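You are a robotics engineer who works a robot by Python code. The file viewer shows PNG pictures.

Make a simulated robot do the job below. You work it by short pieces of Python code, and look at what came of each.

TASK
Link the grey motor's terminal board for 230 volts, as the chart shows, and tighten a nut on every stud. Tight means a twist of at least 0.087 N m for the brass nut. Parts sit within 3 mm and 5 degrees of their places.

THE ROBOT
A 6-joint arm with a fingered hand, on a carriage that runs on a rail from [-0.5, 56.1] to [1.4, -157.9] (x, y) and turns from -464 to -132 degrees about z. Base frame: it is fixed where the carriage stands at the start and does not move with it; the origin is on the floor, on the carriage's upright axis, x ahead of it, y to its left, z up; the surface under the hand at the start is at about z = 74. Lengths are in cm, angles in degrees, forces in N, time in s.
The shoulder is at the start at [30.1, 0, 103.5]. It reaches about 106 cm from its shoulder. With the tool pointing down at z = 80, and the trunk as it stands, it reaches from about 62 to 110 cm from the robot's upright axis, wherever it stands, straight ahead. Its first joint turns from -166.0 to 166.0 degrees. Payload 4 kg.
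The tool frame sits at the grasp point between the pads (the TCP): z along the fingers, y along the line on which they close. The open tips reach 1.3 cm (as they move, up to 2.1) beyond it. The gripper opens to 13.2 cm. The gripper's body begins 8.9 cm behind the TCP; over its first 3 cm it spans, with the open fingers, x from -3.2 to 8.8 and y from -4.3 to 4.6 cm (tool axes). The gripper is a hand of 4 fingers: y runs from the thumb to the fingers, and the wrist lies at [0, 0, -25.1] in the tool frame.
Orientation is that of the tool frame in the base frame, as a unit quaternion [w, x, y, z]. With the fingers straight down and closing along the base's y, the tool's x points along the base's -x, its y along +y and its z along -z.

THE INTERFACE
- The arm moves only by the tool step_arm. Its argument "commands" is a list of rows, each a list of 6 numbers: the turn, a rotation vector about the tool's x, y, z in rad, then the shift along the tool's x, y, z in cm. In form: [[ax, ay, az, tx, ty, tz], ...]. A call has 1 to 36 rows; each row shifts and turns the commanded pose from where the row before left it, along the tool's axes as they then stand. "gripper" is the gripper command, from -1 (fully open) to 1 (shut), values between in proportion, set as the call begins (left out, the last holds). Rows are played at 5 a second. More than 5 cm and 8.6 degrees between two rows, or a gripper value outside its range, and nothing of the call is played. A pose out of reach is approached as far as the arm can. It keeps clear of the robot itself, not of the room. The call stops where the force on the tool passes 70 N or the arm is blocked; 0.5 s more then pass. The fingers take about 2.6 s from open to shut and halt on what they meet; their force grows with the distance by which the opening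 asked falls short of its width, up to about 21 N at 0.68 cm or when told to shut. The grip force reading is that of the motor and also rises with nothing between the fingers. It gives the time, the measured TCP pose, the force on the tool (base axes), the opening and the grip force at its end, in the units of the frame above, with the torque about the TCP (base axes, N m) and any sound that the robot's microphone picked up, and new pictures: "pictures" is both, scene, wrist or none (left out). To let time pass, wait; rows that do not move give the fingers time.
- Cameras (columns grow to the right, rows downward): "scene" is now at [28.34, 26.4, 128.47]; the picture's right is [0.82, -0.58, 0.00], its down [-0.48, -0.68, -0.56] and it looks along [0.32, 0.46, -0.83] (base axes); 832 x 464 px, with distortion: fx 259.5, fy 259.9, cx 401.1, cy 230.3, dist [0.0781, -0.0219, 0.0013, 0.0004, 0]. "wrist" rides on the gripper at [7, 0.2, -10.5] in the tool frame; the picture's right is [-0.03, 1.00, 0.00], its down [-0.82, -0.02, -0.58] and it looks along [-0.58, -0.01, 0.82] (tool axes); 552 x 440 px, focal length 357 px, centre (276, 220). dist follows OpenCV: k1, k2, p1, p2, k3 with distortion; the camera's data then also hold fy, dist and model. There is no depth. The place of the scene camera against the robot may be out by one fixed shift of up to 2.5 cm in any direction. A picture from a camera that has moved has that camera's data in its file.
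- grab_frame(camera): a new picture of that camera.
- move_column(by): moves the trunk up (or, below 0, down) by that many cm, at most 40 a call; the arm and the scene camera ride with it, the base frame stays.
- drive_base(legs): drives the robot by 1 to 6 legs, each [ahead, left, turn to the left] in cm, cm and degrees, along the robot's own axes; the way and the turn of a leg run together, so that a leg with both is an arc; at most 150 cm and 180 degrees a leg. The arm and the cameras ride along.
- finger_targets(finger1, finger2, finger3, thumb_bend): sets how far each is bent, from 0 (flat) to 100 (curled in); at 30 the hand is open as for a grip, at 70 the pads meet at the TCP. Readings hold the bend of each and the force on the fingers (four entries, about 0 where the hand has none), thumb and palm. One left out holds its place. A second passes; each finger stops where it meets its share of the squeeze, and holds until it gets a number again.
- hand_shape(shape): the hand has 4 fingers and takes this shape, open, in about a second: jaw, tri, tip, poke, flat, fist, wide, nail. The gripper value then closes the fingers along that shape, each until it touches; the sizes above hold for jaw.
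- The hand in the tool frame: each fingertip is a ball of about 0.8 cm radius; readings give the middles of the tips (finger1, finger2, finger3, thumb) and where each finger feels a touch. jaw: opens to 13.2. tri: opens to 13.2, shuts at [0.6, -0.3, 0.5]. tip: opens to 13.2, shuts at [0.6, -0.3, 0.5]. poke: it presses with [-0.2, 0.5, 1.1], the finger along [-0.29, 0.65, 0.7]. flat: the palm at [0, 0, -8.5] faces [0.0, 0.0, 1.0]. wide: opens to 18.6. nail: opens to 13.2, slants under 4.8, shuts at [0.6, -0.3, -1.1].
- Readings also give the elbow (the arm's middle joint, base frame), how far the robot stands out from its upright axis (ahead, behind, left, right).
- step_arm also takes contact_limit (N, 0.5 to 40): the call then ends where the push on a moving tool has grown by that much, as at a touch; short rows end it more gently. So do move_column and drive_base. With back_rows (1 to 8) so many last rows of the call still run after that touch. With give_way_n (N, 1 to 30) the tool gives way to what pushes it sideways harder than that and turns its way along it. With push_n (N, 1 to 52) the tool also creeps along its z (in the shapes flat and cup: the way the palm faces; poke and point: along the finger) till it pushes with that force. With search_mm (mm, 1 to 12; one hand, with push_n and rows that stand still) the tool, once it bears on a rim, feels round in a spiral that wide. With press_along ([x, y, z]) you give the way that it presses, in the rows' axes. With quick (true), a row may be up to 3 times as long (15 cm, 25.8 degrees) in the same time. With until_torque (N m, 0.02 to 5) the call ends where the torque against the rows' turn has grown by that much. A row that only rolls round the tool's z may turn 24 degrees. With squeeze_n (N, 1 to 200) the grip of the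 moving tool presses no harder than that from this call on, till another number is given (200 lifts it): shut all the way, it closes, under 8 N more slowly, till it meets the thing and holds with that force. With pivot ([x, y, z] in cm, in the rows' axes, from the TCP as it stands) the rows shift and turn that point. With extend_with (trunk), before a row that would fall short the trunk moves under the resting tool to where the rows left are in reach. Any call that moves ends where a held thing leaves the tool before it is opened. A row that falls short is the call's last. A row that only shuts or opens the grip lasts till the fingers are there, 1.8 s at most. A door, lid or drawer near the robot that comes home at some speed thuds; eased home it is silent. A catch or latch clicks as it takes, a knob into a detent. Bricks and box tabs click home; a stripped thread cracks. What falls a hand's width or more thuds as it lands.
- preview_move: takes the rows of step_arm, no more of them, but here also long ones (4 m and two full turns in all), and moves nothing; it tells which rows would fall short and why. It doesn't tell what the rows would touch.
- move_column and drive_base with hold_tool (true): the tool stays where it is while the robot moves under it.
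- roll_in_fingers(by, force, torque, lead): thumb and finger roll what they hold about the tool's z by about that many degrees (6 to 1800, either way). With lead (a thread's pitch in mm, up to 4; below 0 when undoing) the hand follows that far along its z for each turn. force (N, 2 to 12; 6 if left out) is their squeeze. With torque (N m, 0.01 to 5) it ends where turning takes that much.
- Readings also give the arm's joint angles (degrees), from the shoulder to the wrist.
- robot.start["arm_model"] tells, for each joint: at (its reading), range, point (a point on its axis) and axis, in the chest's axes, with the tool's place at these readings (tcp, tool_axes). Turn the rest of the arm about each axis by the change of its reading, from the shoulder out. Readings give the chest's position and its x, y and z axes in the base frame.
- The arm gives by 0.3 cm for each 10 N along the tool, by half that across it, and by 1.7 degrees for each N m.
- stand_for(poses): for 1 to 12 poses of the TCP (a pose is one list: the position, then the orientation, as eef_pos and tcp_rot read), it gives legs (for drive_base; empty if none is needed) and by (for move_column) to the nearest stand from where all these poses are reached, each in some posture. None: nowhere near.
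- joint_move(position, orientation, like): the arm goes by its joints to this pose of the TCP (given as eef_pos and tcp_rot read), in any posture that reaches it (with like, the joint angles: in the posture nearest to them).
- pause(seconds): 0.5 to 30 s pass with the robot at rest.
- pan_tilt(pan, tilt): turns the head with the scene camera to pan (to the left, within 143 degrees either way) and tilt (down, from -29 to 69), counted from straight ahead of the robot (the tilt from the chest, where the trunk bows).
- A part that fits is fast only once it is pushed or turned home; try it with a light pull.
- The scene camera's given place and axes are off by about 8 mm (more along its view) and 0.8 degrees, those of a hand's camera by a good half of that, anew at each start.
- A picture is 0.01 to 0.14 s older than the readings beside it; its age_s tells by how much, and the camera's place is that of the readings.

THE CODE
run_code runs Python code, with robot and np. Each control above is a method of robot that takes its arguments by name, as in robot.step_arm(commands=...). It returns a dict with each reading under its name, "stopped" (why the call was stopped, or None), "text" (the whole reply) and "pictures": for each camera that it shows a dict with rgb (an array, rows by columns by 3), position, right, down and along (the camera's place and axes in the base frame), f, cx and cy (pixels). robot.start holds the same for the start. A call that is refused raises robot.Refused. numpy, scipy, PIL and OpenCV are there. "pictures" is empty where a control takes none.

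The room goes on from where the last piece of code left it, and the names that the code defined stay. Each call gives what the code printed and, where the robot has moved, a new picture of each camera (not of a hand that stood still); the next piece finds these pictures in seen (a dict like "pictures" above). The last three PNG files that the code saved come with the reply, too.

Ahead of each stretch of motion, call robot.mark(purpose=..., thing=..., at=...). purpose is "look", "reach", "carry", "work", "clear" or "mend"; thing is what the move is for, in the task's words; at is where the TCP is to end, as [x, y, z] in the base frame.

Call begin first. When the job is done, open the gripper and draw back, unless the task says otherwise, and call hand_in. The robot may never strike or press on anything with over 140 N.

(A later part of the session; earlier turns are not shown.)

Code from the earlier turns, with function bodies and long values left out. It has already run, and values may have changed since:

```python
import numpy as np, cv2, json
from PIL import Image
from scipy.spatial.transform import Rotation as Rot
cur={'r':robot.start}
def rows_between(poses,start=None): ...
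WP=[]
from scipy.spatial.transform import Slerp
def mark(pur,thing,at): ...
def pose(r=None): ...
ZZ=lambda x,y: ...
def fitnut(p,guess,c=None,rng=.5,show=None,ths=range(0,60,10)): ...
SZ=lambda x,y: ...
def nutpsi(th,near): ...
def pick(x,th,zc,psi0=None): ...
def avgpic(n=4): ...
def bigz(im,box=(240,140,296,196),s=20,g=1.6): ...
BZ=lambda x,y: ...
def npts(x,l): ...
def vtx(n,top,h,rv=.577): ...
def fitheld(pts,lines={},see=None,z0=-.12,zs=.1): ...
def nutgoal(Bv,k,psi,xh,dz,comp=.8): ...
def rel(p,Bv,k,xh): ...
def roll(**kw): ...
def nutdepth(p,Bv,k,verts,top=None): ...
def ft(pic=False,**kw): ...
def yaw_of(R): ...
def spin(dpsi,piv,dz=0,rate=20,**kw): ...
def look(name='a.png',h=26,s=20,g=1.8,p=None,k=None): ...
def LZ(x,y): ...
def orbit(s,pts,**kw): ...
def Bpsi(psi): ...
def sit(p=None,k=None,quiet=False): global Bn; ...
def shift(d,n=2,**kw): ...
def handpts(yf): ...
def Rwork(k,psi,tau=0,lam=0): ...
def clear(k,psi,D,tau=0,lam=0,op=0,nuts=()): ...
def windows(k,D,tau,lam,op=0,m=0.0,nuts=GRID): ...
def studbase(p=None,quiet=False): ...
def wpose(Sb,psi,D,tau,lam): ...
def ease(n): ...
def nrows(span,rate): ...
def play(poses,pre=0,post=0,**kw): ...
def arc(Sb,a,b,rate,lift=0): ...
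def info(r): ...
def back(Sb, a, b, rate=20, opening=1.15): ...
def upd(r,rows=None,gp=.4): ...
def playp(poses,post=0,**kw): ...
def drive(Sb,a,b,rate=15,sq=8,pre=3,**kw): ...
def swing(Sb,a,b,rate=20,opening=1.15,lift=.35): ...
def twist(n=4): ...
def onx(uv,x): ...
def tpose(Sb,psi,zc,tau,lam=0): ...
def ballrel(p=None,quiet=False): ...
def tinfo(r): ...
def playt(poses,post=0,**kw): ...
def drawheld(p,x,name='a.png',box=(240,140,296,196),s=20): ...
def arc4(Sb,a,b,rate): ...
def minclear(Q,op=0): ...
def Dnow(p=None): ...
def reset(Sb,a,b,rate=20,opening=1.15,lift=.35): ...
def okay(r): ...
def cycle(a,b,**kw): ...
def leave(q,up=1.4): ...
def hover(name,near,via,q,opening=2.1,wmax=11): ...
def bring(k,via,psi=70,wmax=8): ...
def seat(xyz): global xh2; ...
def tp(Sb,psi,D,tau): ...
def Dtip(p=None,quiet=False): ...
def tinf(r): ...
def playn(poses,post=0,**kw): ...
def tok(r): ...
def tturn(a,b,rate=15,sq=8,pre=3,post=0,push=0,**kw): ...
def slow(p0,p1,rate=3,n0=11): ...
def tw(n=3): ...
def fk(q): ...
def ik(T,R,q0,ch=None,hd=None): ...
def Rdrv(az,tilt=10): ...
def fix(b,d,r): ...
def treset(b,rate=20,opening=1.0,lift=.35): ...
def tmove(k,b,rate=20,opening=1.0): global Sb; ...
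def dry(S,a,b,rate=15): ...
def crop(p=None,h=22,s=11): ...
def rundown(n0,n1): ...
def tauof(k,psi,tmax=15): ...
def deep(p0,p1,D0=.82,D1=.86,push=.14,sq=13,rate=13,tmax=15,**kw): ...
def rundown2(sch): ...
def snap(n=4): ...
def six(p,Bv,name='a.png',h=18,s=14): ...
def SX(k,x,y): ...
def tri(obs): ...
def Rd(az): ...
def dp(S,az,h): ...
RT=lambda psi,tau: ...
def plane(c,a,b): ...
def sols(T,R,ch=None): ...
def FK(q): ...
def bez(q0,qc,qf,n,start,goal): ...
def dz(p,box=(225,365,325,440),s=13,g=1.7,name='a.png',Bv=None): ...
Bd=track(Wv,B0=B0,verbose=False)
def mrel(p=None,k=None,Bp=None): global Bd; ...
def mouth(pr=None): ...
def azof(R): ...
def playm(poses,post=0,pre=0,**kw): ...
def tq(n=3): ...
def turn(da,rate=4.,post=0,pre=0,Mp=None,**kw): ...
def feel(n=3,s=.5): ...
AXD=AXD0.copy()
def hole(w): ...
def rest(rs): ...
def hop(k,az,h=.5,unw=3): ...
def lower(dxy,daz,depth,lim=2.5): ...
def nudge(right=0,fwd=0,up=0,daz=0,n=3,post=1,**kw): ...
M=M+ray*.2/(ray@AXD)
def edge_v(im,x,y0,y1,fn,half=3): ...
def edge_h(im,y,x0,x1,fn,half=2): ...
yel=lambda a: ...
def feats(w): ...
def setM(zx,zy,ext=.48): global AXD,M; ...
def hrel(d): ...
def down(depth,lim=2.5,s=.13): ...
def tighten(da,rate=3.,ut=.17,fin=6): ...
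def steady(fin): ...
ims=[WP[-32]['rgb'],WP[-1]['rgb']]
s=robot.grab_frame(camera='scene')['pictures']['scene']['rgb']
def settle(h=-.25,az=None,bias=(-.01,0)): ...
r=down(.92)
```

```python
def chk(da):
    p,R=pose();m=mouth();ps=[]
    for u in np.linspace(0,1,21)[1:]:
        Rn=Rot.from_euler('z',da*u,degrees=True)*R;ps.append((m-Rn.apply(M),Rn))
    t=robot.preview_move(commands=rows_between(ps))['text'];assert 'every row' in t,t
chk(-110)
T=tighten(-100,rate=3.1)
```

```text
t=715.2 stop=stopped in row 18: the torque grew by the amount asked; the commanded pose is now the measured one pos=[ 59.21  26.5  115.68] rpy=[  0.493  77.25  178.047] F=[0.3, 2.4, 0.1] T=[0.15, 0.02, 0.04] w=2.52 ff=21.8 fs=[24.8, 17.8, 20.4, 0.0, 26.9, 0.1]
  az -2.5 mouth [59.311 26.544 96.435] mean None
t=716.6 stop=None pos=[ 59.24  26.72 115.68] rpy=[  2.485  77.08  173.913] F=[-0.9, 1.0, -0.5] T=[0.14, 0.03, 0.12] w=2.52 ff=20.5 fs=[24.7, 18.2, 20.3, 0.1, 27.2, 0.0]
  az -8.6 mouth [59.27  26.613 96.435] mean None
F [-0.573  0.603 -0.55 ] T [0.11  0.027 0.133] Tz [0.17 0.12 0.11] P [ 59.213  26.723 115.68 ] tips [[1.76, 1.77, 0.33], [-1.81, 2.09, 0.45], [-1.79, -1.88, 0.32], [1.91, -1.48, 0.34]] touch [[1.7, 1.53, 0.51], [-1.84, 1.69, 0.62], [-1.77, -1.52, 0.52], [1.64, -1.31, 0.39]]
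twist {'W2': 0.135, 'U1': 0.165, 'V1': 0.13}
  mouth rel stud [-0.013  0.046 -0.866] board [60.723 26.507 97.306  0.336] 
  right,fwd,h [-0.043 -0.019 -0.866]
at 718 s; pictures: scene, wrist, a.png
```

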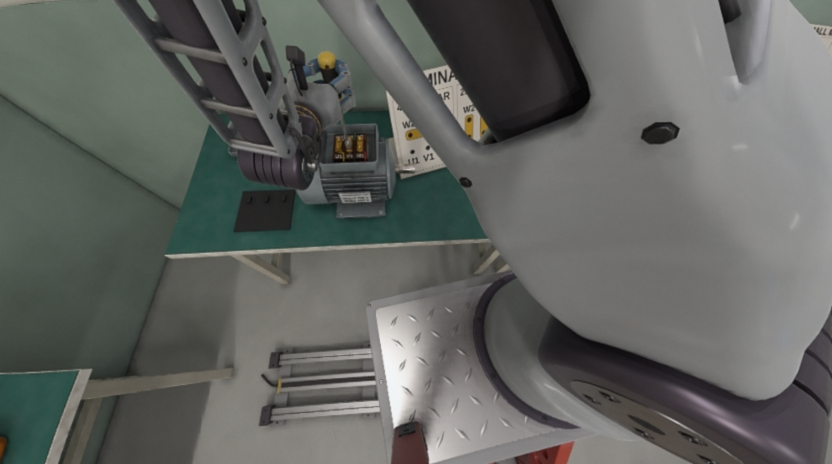

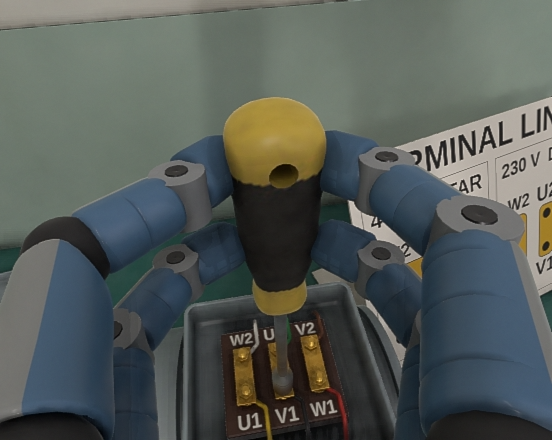

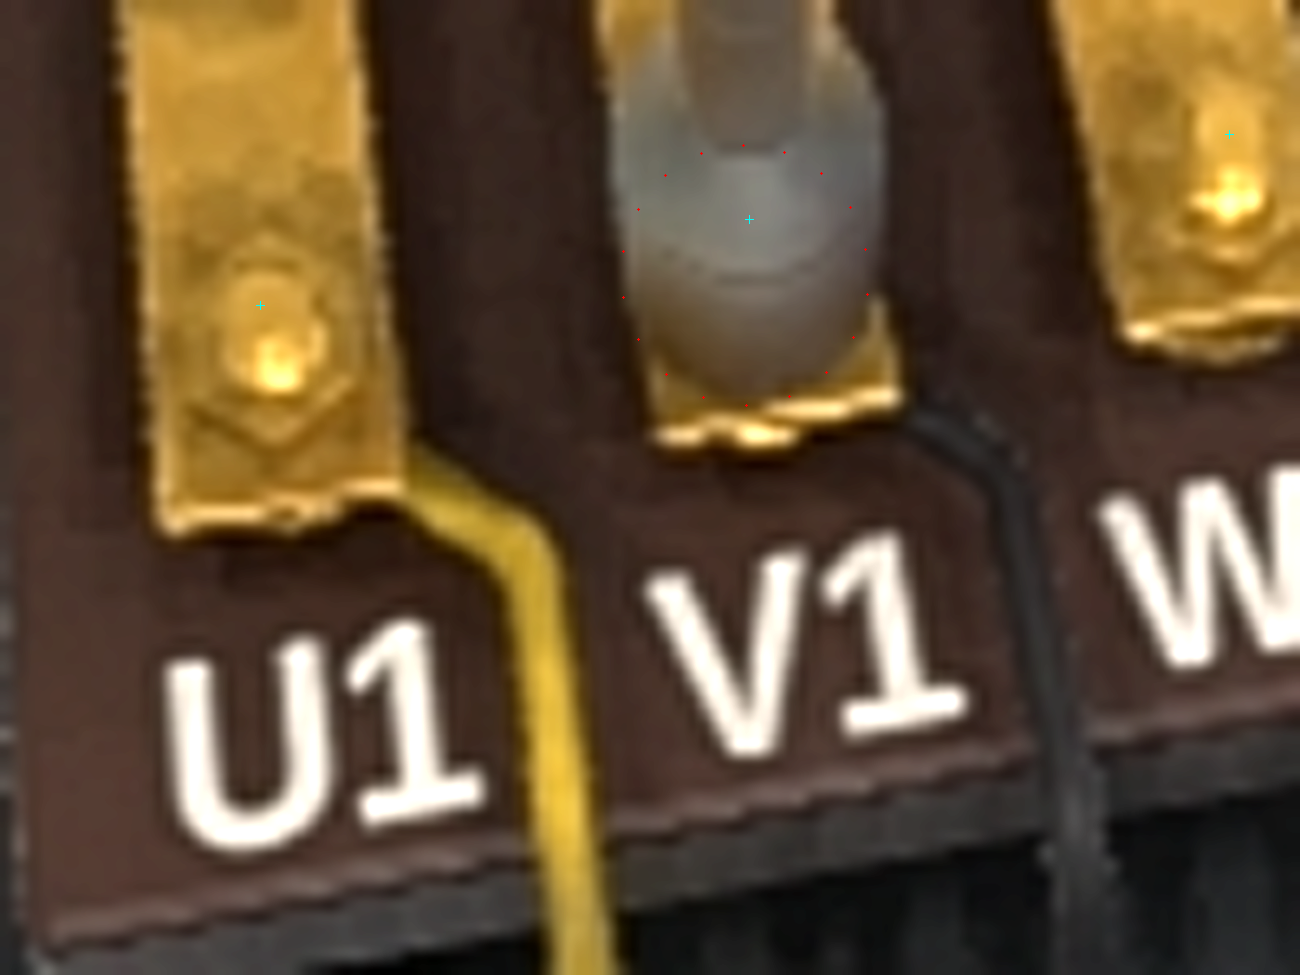

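```python
T=steady(5)
```

```text
t=719.4 stop=None pos=[ 59.09  26.6  115.73] rpy=[  0.315  77.345 167.167] F=[-0.9, 1.4, 1.3] T=[0.1, -0.02, 0.16] w=2.52 ff=20.2 fs=[24.8, 17.8, 20.5, 0.0, 27.8, 0.0]
  az -13.2 mouth [59.231 26.63  96.485] mean None
F [-0.59   0.863 -0.21 ] T [0.127 0.037 0.16 ] Tz [0.2  0.13 0.15] P [ 59.077  26.62  115.73 ] tips [[1.76, 1.77, 0.33], [-1.81, 2.09, 0.45], [-1.79, -1.88, 0.32], [1.91, -1.48, 0.34]] touch [[1.69, 1.56, 0.5], [-1.76, 1.67, 0.61], [-1.78, -1.41, 0.49], [1.67, -1.29, 0.42]]
twist {'W2': 0.135, 'U1': 0.165, 'V1': 0.16}
  mouth rel stud [-0.016  0.041 -0.847] board [60.727 26.508 97.286  0.199] 
  right,fwd,h [-0.036 -0.026 -0.847]
at 721 s; pictures: scene, wrist, a.png
```

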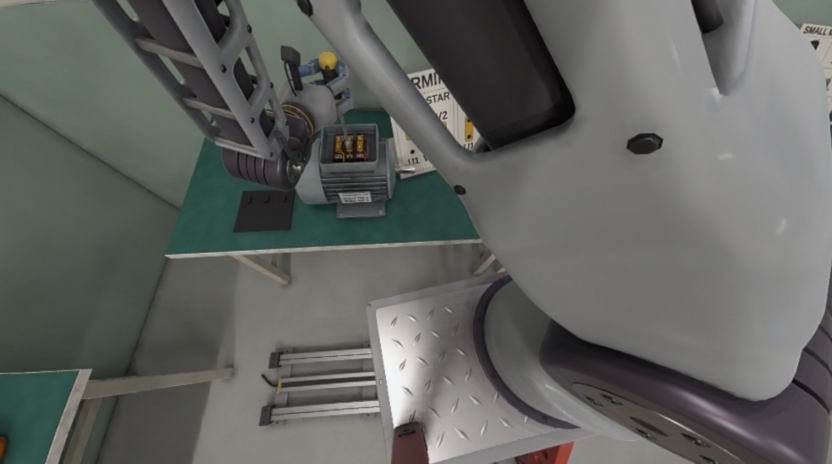

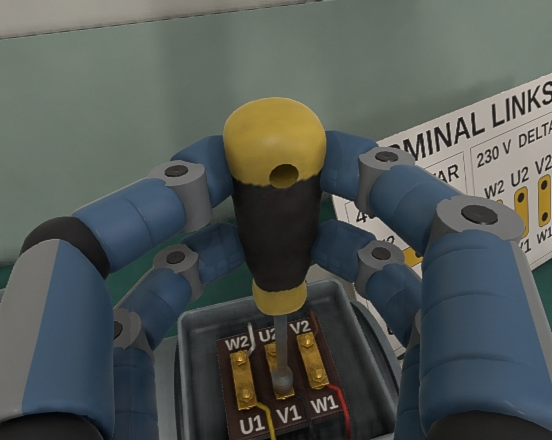

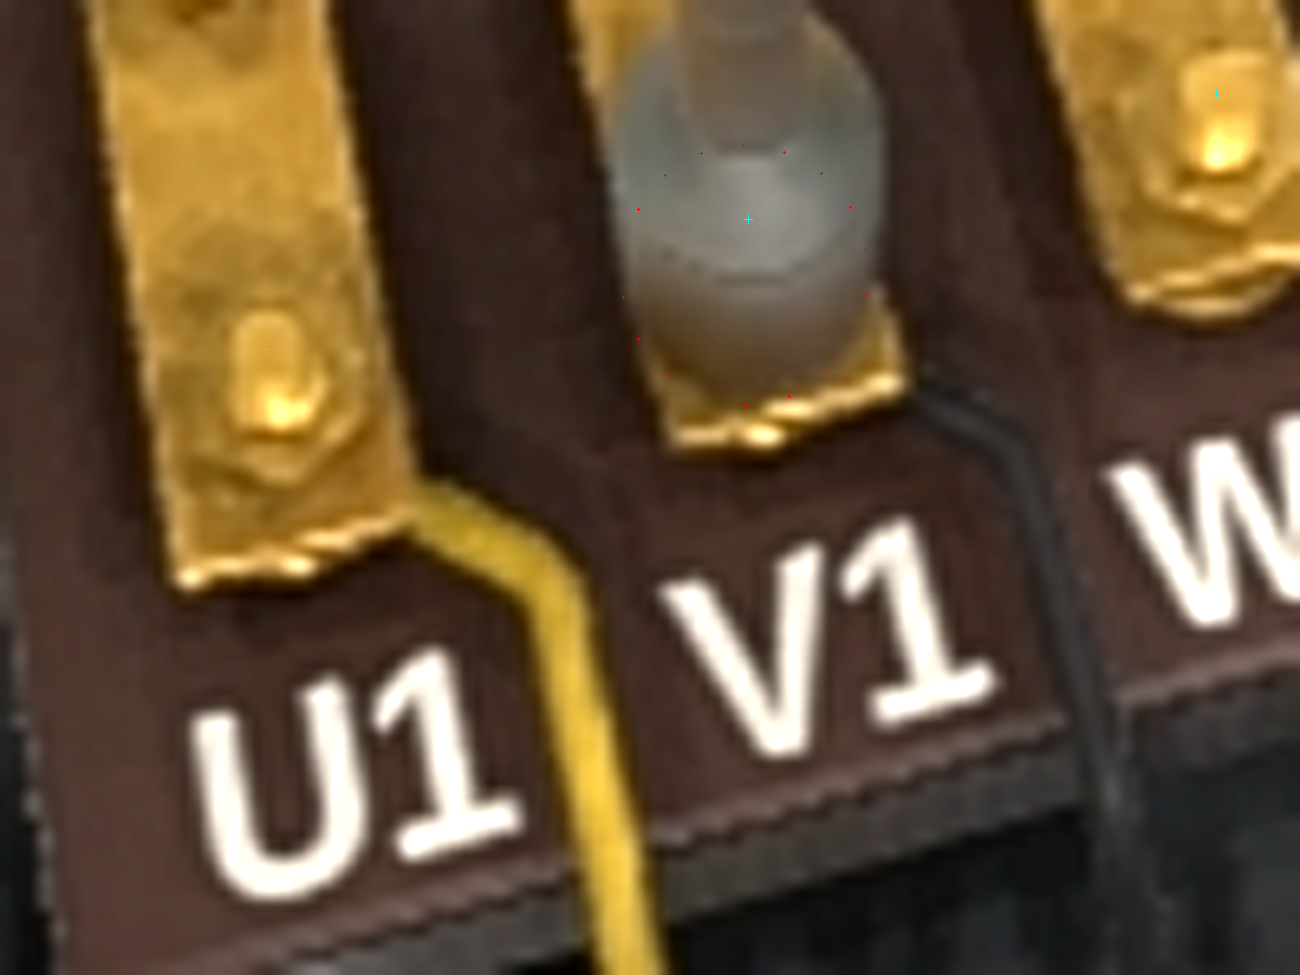

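```python
d=hop('W1',50.5,h=.3,unw=4);o=hrel(d)
```

```text
mouth rel stud [-0.016  0.041 -0.847] board [60.727 26.508 97.286  0.199] 
t=724.6 stop=None pos=[ 59.09  23.96 116.82] rpy=[   4.801   76.858 -124.696] F=[0.7, 0.2, -1.3] T=[0.0, 0.03, 0.0] w=2.5 ff=21.2 fs=[24.6, 17.6, 18.8, 0.0, 25.9, 0.1]
  mouth rel stud [-0.044 -0.037  0.241] board [60.752 26.598 97.34   0.126] 
hole (array([285.207, 175.153]), np.int32(758)) az 50.35254112093492
  right,fwd,h [-0.01  -0.057  0.241]
at 725 s; pictures: scene, wrist, a.png
```

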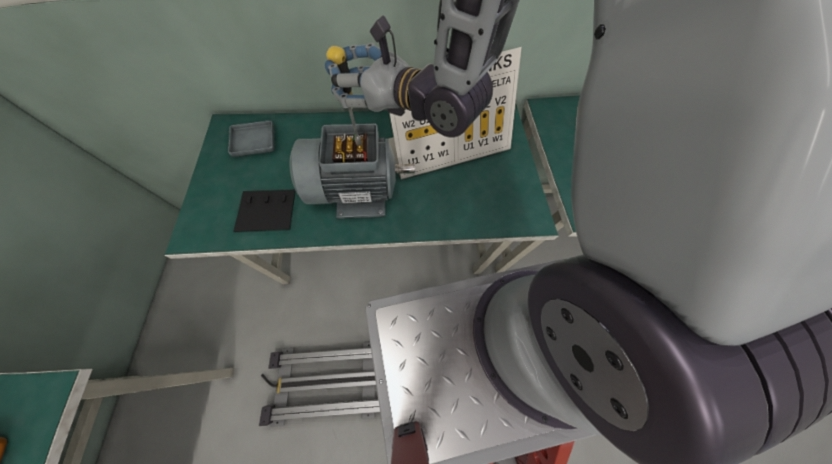

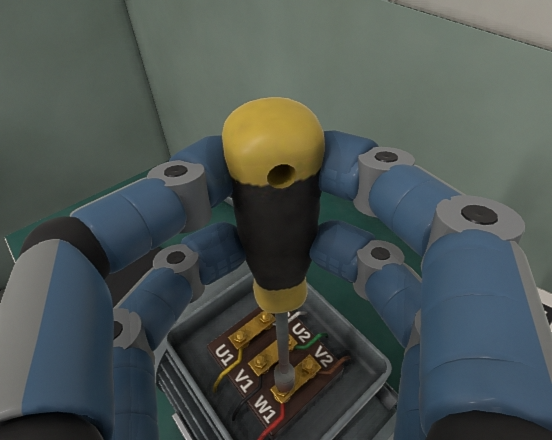

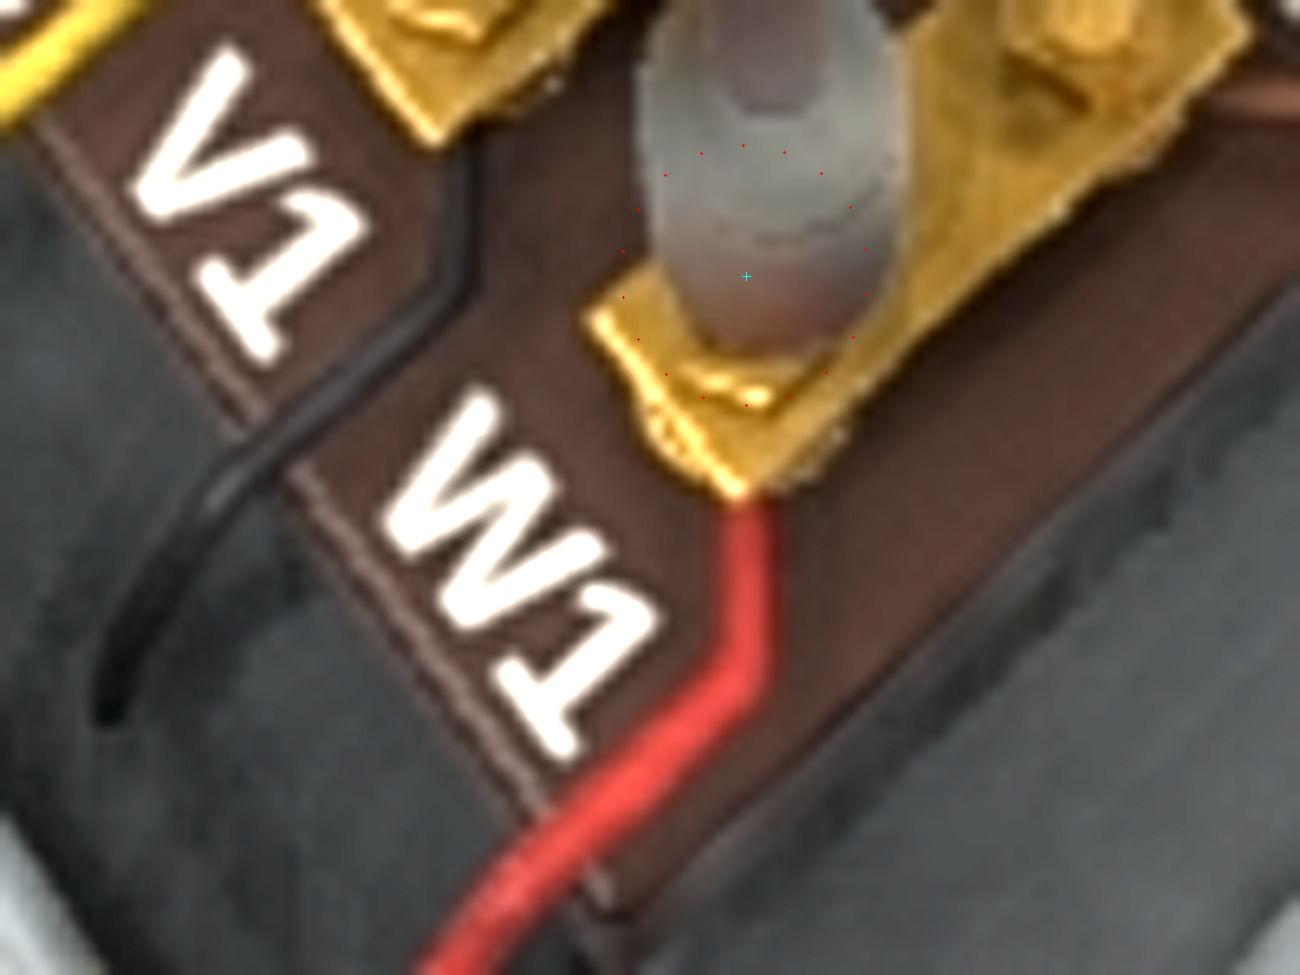

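```python
setM(776,238);o=hrel(mrel(WP[-1]));o=settle(-.22)
```

```text
M [-18.714   0.1     4.536] AXD [-0.972  0.001  0.236]
  mouth rel stud [ 0.223 -0.004  0.234] board [60.752 26.598 97.34   0.126] 
  right,fwd,h [0.174 0.139 0.234]
  mouth rel stud [ 0.223 -0.004  0.234] board [60.752 26.598 97.34   0.126] 
t=725.6 stop=None pos=[ 59.34  24.02 116.37] rpy=[   0.898   76.091 -128.965] F=[0.6, -0.5, -1.2] T=[-0.02, 0.03, 0.0] w=2.5 ff=20.7 fs=[25.3, 17.2, 18.8, 0.1, 24.5, 0.0]
  mouth rel stud [ 0.067  0.116 -0.195] board [60.684 26.533 97.312  0.38 ] 
  right,fwd,h [-0.022  0.132 -0.195]
az 50.30418702820006
at 726 s; pictures: scene, wrist, a.png
```

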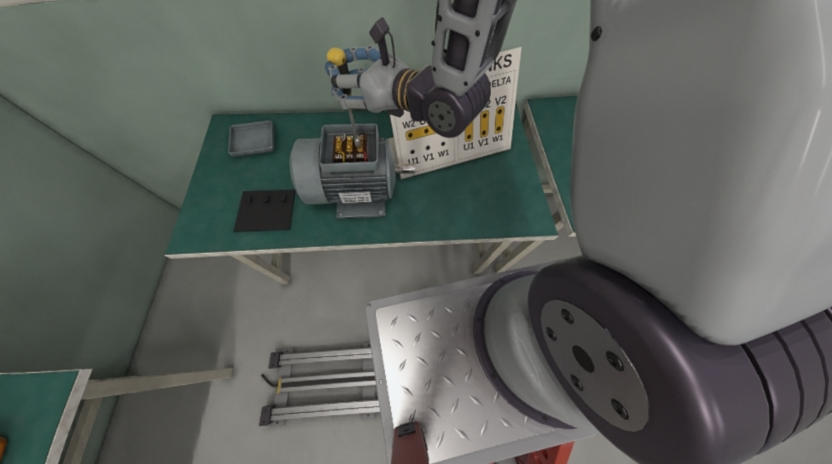

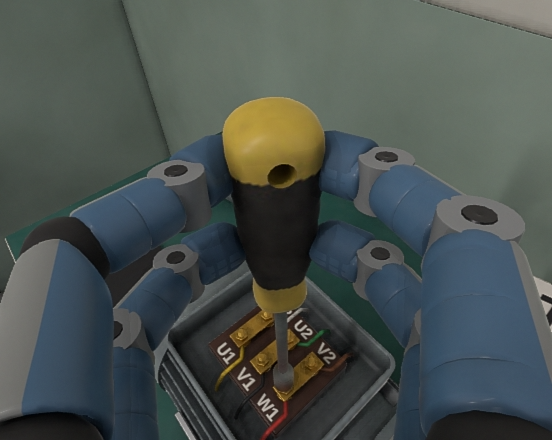

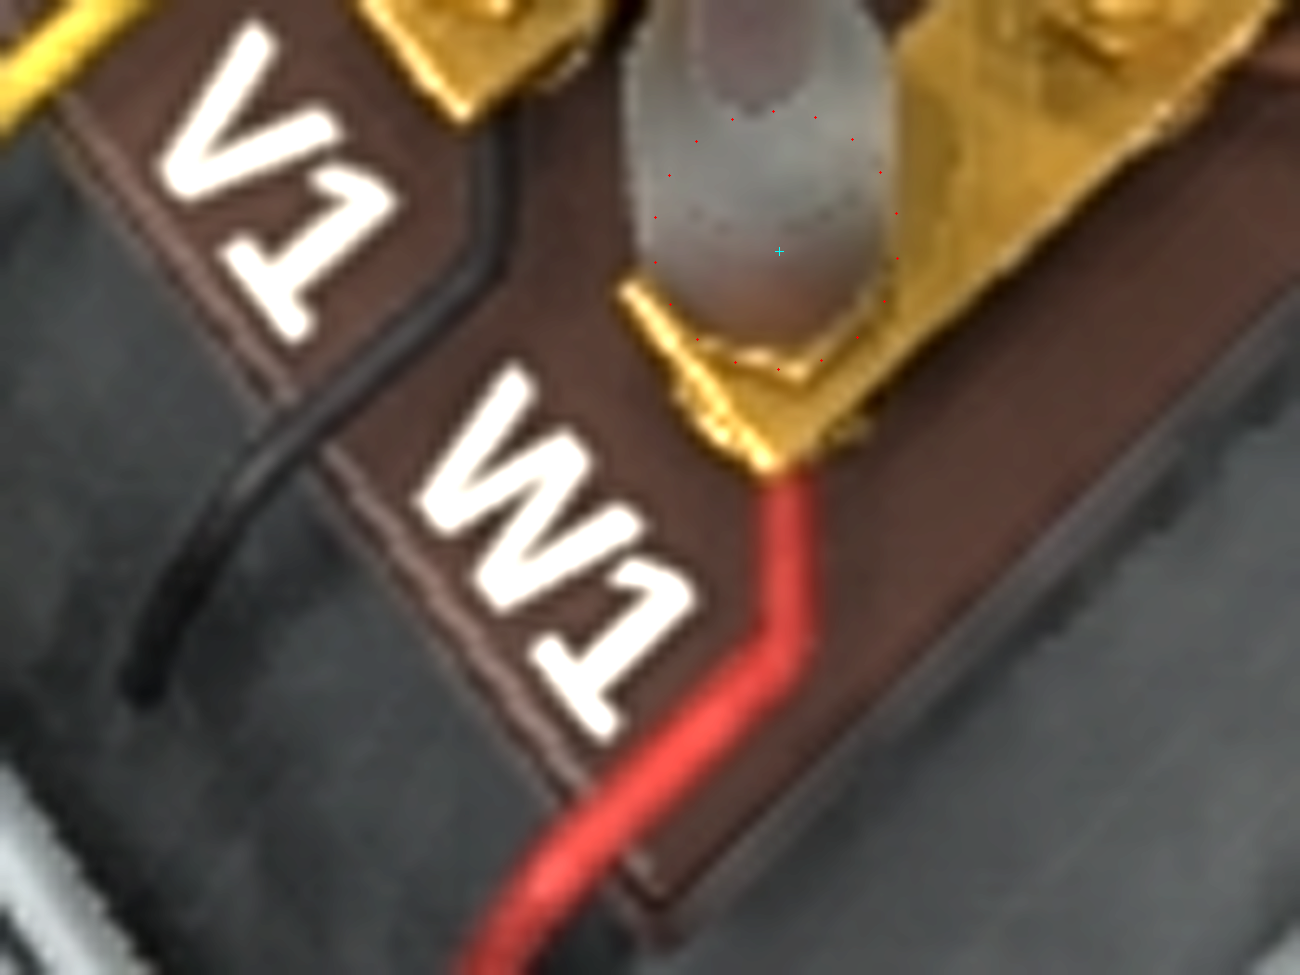

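```python
setM(761,233);o=hrel(mrel(WP[-1]));r=nudge(-o[0]-.015,-o[1],0,0,n=2);o=hrel(mrel(WP[-1]))
```

```text
M [-18.709   0.012   4.565] AXD [-0.971 -0.006  0.239]
  mouth rel stud [ 0.019  0.194 -0.197] board [60.684 26.533 97.312  0.38 ] 
  right,fwd,h [-0.11   0.162 -0.197]
t=726.6 stop=None pos=[ 59.24  23.82 116.35] rpy=[   0.954   76.163 -128.726] F=[0.8, -0.5, -1.8] T=[0.02, 0.03, -0.01] w=2.5 ff=21.2 fs=[25.3, 17.1, 18.8, 0.0, 24.5, 0.0]
  mouth rel stud [-0.058 -0.027 -0.173] board [60.719 26.585 97.28   0.374] 
az 50.30163266147305
  mouth rel stud [-0.058 -0.027 -0.173] board [60.719 26.585 97.28   0.374] 
  right,fwd,h [-0.027 -0.057 -0.173]
at 727 s; pictures: scene, wrist, a.png
```

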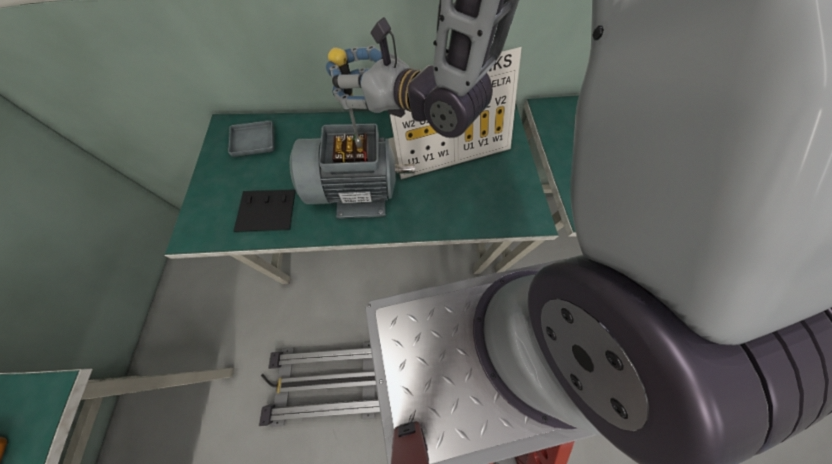

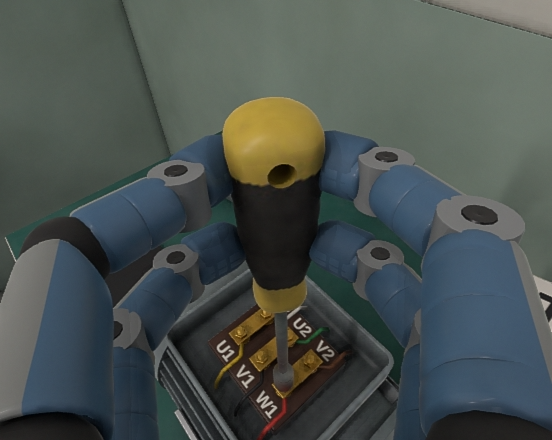

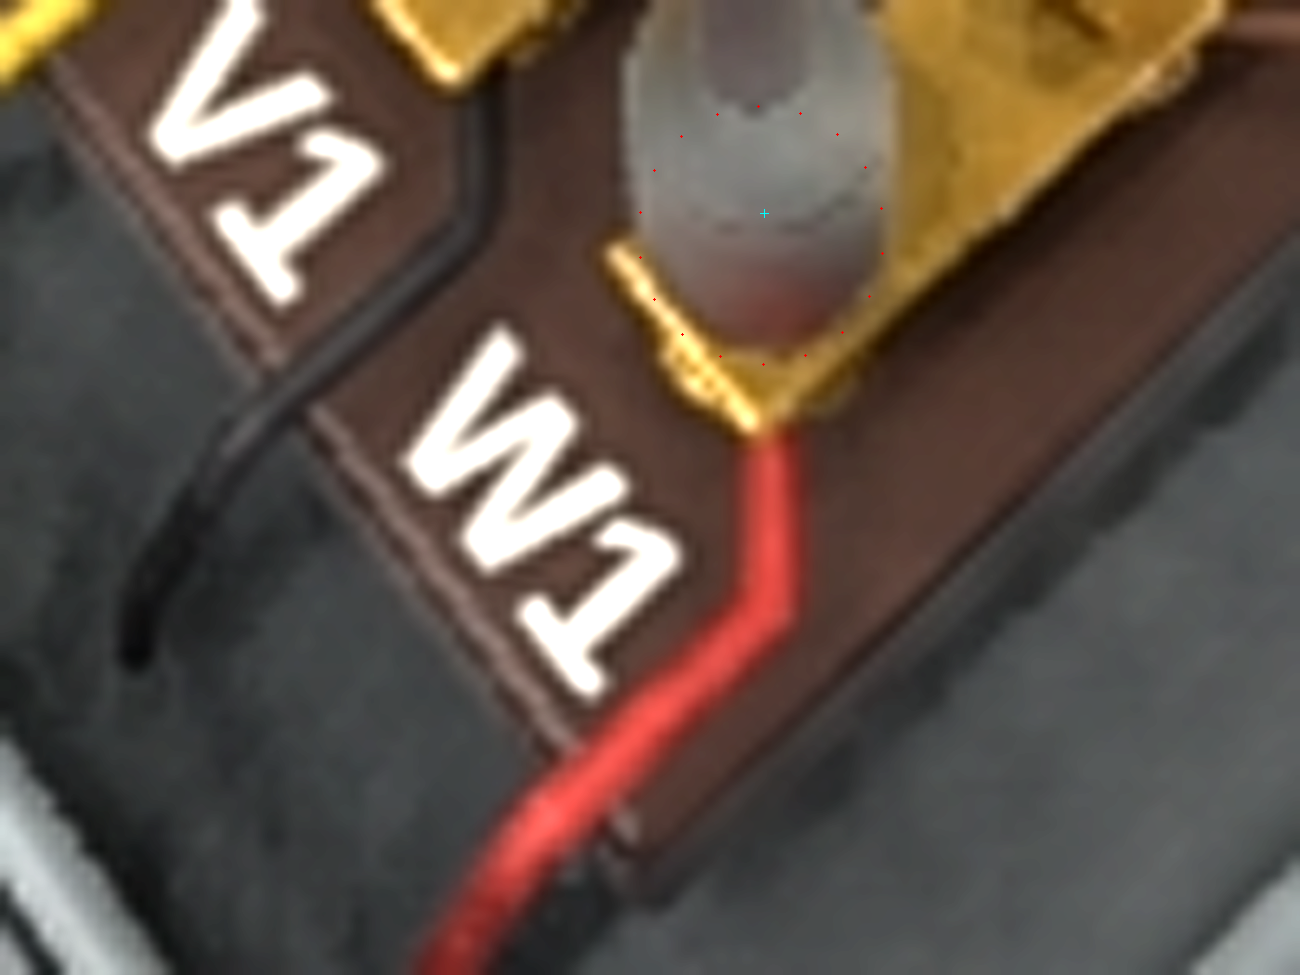

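```python
r=down(.92)
```

```text
t=728.6 stop=stopped in row 7: the force on the tool changed by as much as was asked; the commanded pose now lies on the row's line, as far along as the tool got pos=[ 59.24  23.73 115.76] rpy=[   1.028   76.154 -128.8  ] F=[0.3, 0.4, 0.5] T=[0.04, -0.01, 0.01] w=2.49 ff=21.0 fs=[25.6, 17.3, 18.9, 0.0, 24.5, 0.0]
  mouth rel stud [-0.044 -0.063 -0.847] board [60.714 26.506 97.349  0.303] 
  right,fwd,h [ 0.007 -0.077 -0.847]
az 50.14115338269391
at 729 s; pictures: scene, wrist, a.png
```

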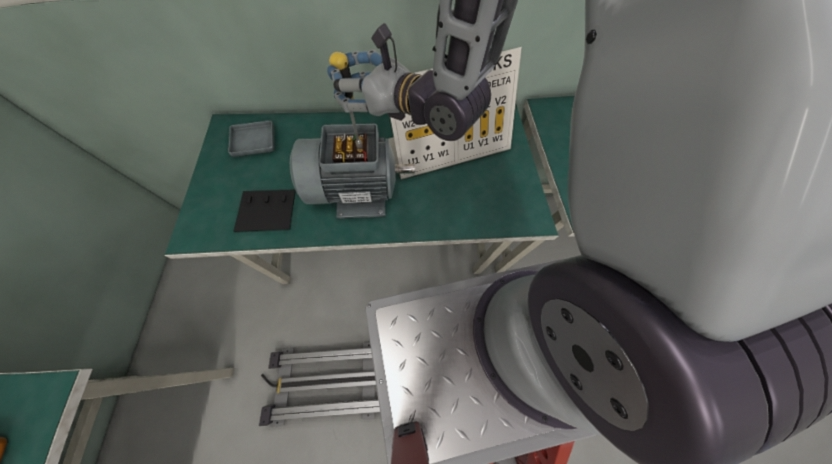

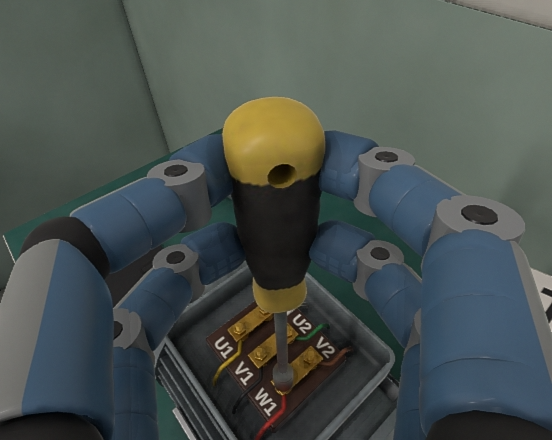

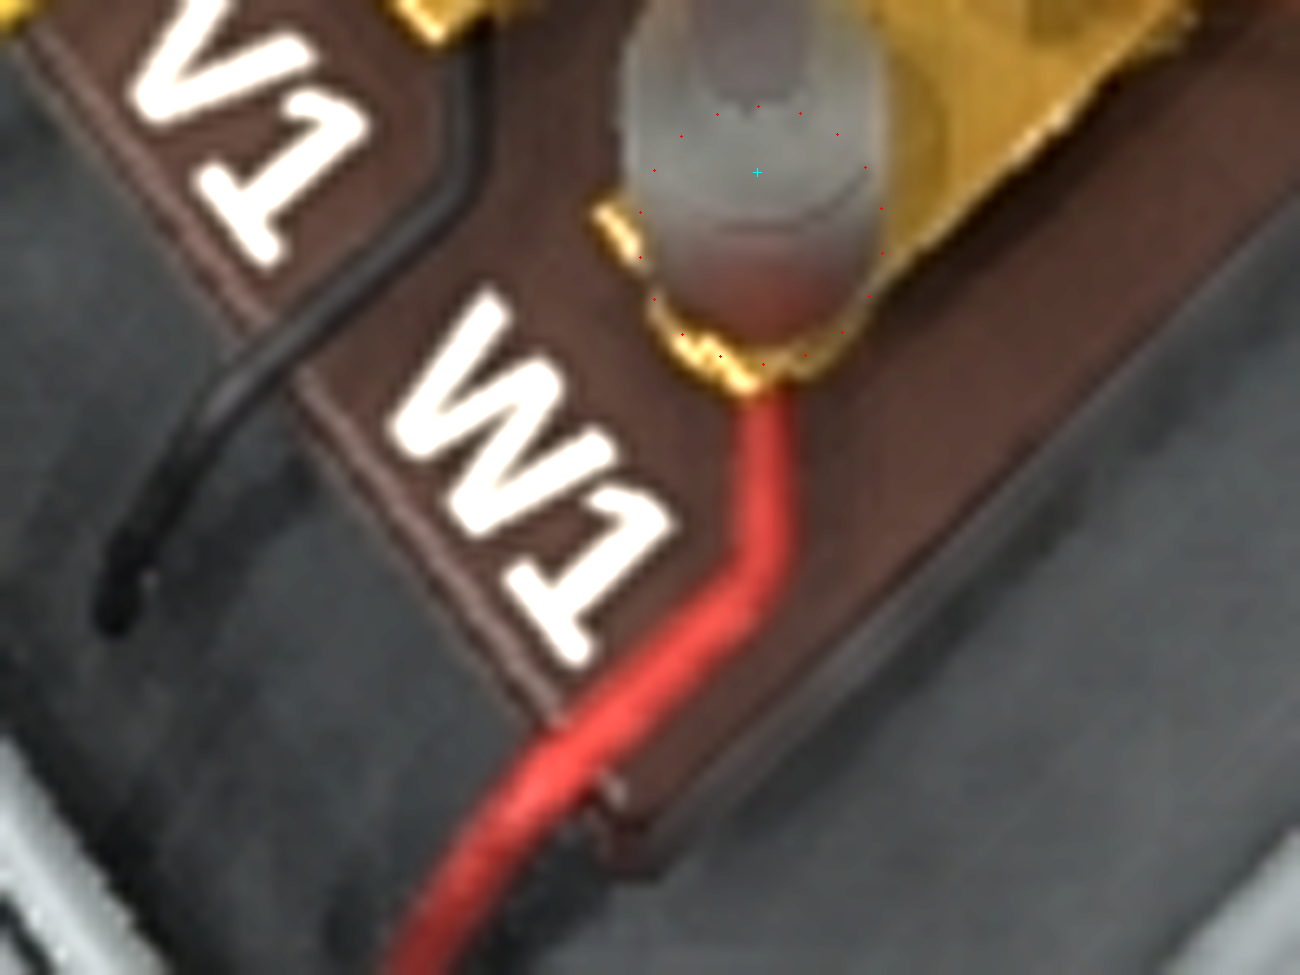

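```python
chk(-112)
T=tighten(-100,rate=3.1,fin=9)
```

```text
t=733.6 stop=stopped in row 15: the torque grew by the amount asked; the commanded pose is now the measured one pos=[ 59.48  23.74 115.75] rpy=[   0.029   75.719 -168.932] F=[-1.4, -1.0, -0.4] T=[-0.03, 0.05, -0.01] w=2.58 ff=21.5 fs=[27.1, 17.5, 19.3, 0.0, 22.4, 0.0]
  az 11.0 mouth [59.295 23.689 96.493] mean None
t=735.2 stop=None pos=[ 59.41  23.5  115.69] rpy=[  -1.426   75.622 -179.221] F=[-1.2, -0.2, 0.5] T=[0.04, 0.12, 0.15] w=2.58 ff=21.0 fs=[27.4, 17.1, 19.6, 0.0, 22.8, 0.1]
  az 2.3 mouth [59.184 23.598 96.434] mean None
F [-1.113  0.343  0.323] T [0.04  0.123 0.117] Tz [0.13 0.13 0.09] P [ 59.413  23.483 115.69 ] tips [[1.76, 1.77, 0.33], [-1.78, 2.0, 0.31], [-1.79, -1.88, 0.32], [1.89, -1.62, 0.26]] touch [[1.63, 1.52, 0.48], [-1.77, 1.53, 0.63], [-1.72, -1.41, 0.55], [1.86, -1.34, 0.39]]
twist {'W2': 0.135, 'U1': 0.165, 'V1': 0.16, 'W1': 0.125}
  mouth rel stud [-0.12  -0.1   -0.803] board [60.802 26.596 97.3    0.271] 
  right,fwd,h [ 0.096 -0.124 -0.803]
at 737 s; pictures: scene, wrist, a.png
```

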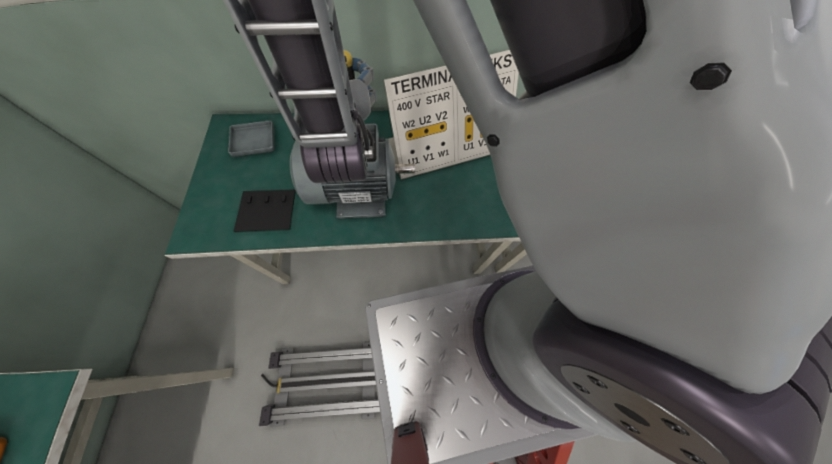

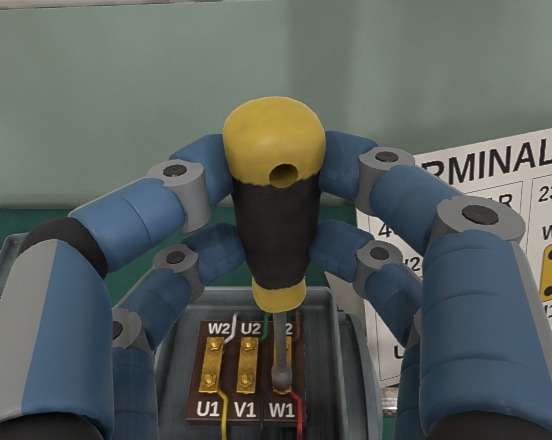

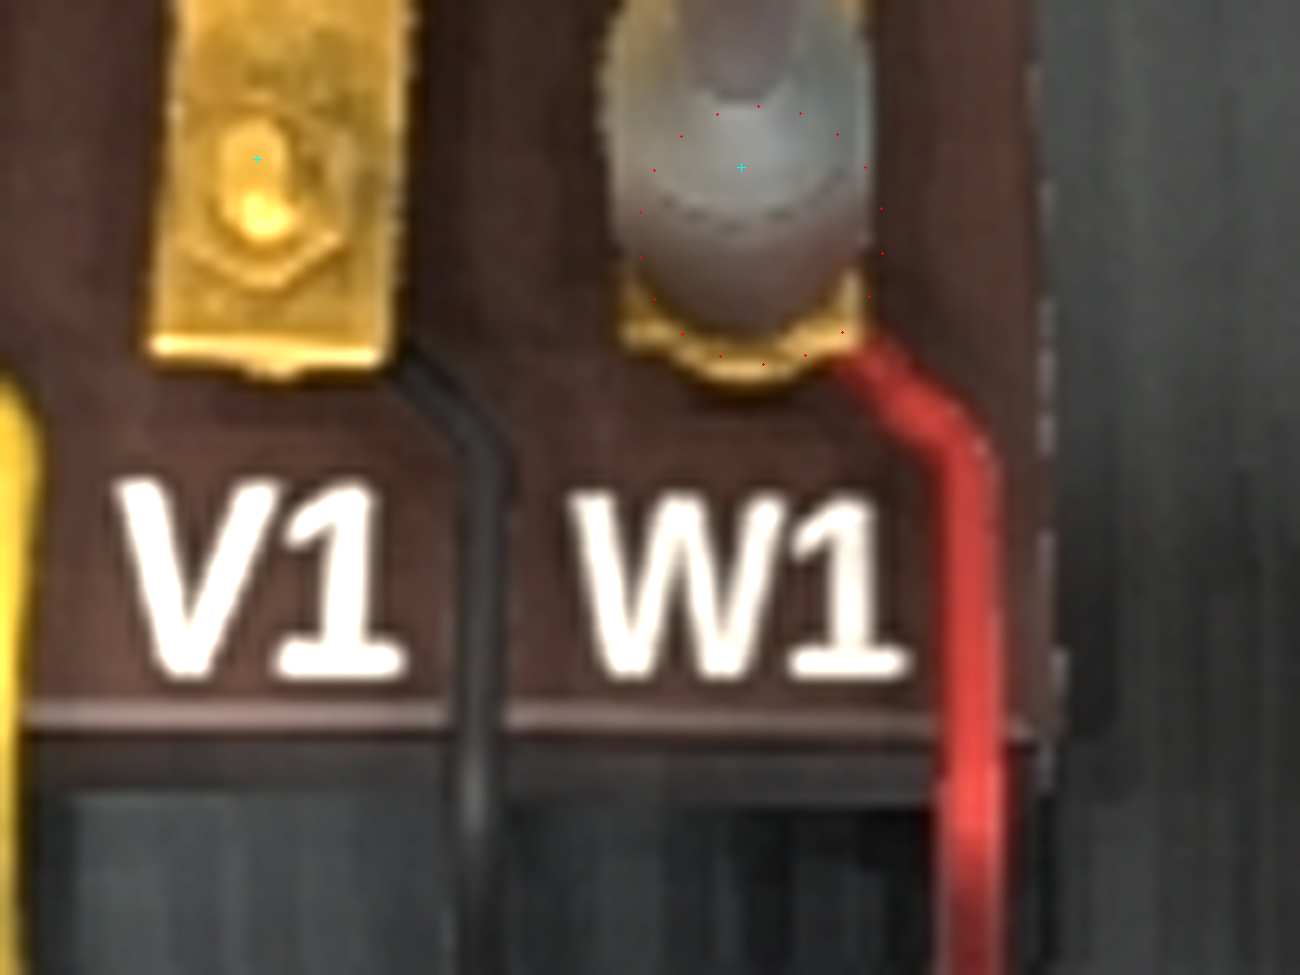

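```python
T=steady(6.5)
```

```text
t=738.1 stop=None pos=[ 59.4   23.53 115.69] rpy=[ -1.638  75.921 174.362] F=[-0.9, 1.3, -1.3] T=[-0.03, 0.14, 0.13] w=2.58 ff=21.1 fs=[27.3, 17.7, 19.6, 0.0, 22.6, 0.0]
  az -3.9 mouth [59.288 23.66  96.433] mean None
F [-1.343  0.093 -0.287] T [-0.013  0.15   0.143] Tz [0.12 0.18 0.13] P [ 59.36   23.523 115.69 ] tips [[1.76, 1.77, 0.33], [-1.78, 2.0, 0.31], [-1.79, -1.88, 0.32], [1.89, -1.62, 0.26]] touch [[1.66, 1.5, 0.5], [-1.79, 1.51, 0.58], [-1.78, -1.42, 0.44], [1.77, -1.24, 0.35]]
twist {'W2': 0.135, 'U1': 0.165, 'V1': 0.16, 'W1': 0.14}
  mouth rel stud [-0.098 -0.037 -0.782] board [60.792 26.526 97.278  0.025] 
  right,fwd,h [ 0.044 -0.094 -0.782]
at 740 s; pictures: scene, wrist, a.png
```

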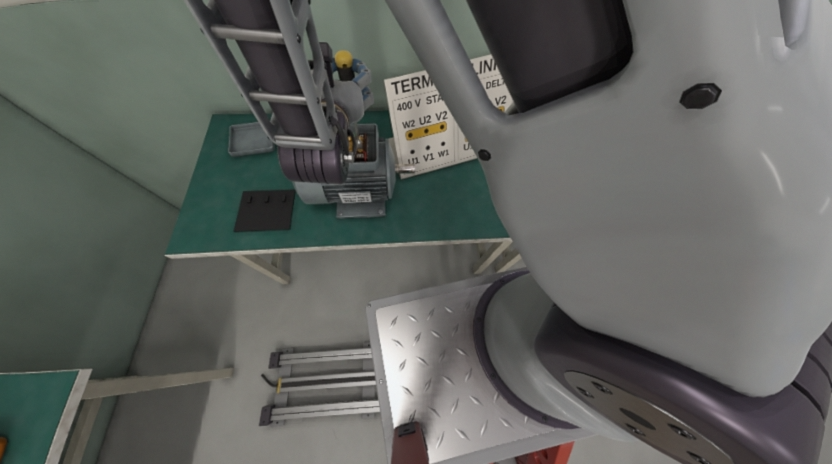

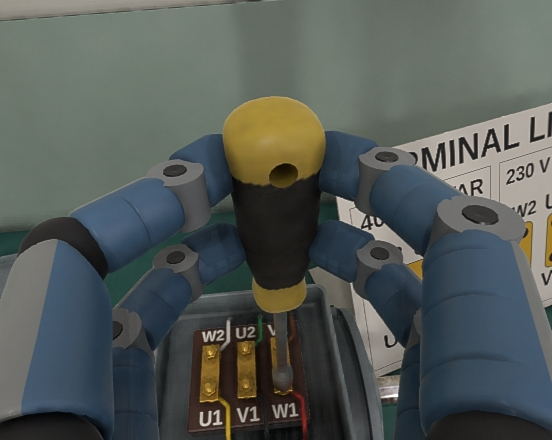

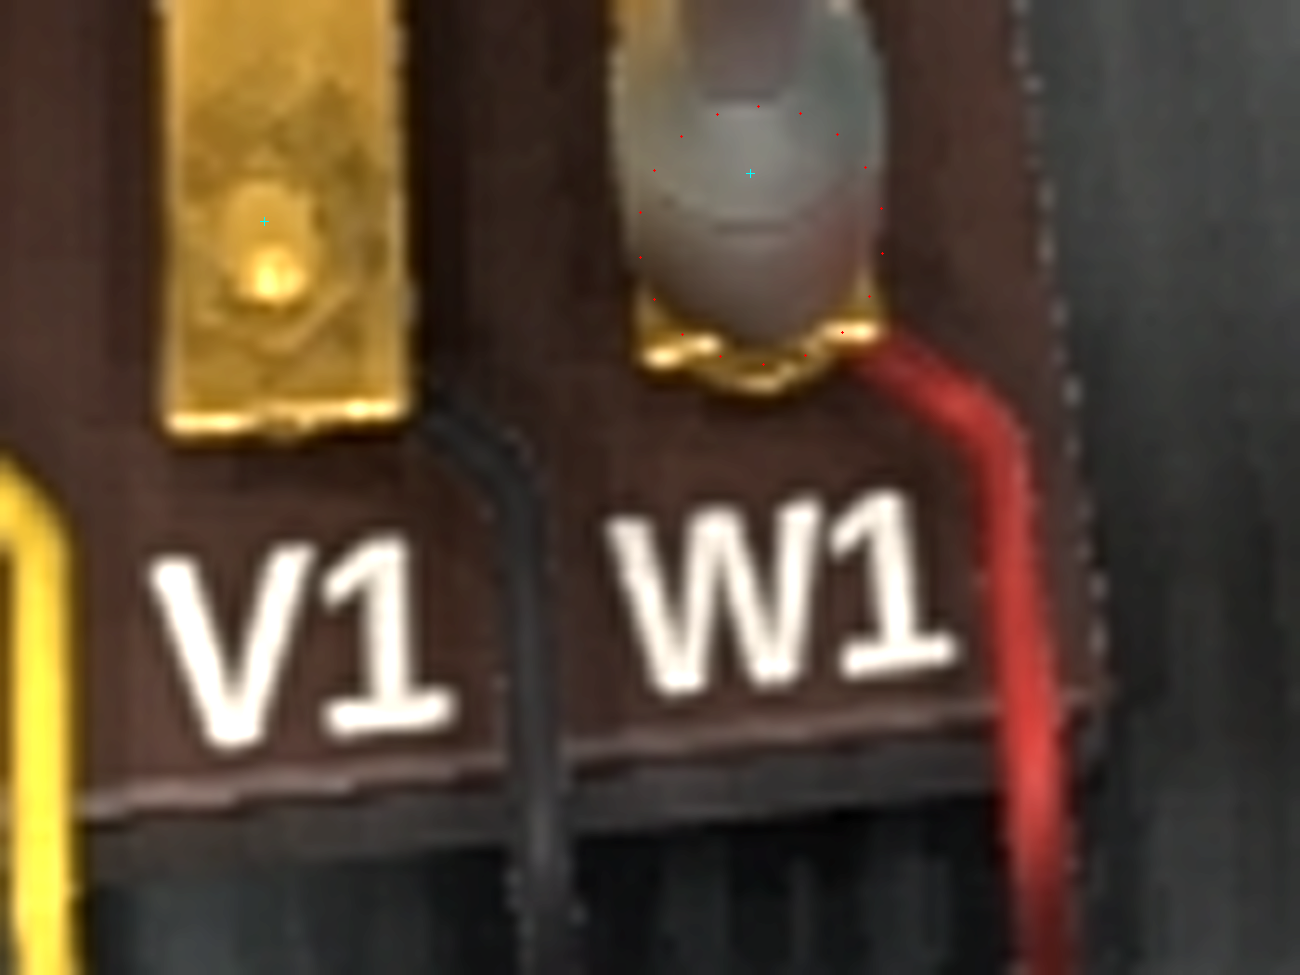

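```python
setM(755,203,ext=.52);d=hop('V2',36,h=.3,unw=4);o=hrel(d)
```

```text
M [-18.715  -0.021   4.756] AXD [-0.968 -0.008  0.252]
  mouth rel stud [ 0.088 -0.018 -0.835] board [60.792 26.526 97.278  0.025] 
t=742.3 stop=None pos=[ 62.08  23.74 116.91] rpy=[   1.16    75.717 -142.641] F=[0.3, 0.2, -0.6] T=[0.01, -0.01, -0.01] w=2.58 ff=21.1 fs=[27.0, 16.0, 18.2, 0.0, 21.8, 0.0]
  mouth rel stud [-0.03  -0.115  0.287] board [60.771 26.593 97.299  0.235] 
hole (array([283.42 , 176.559]), np.int32(612)) az 35.95064286295828
  right,fwd,h [ 0.076 -0.092  0.287]
at 742 s; pictures: scene, wrist, a.png
```

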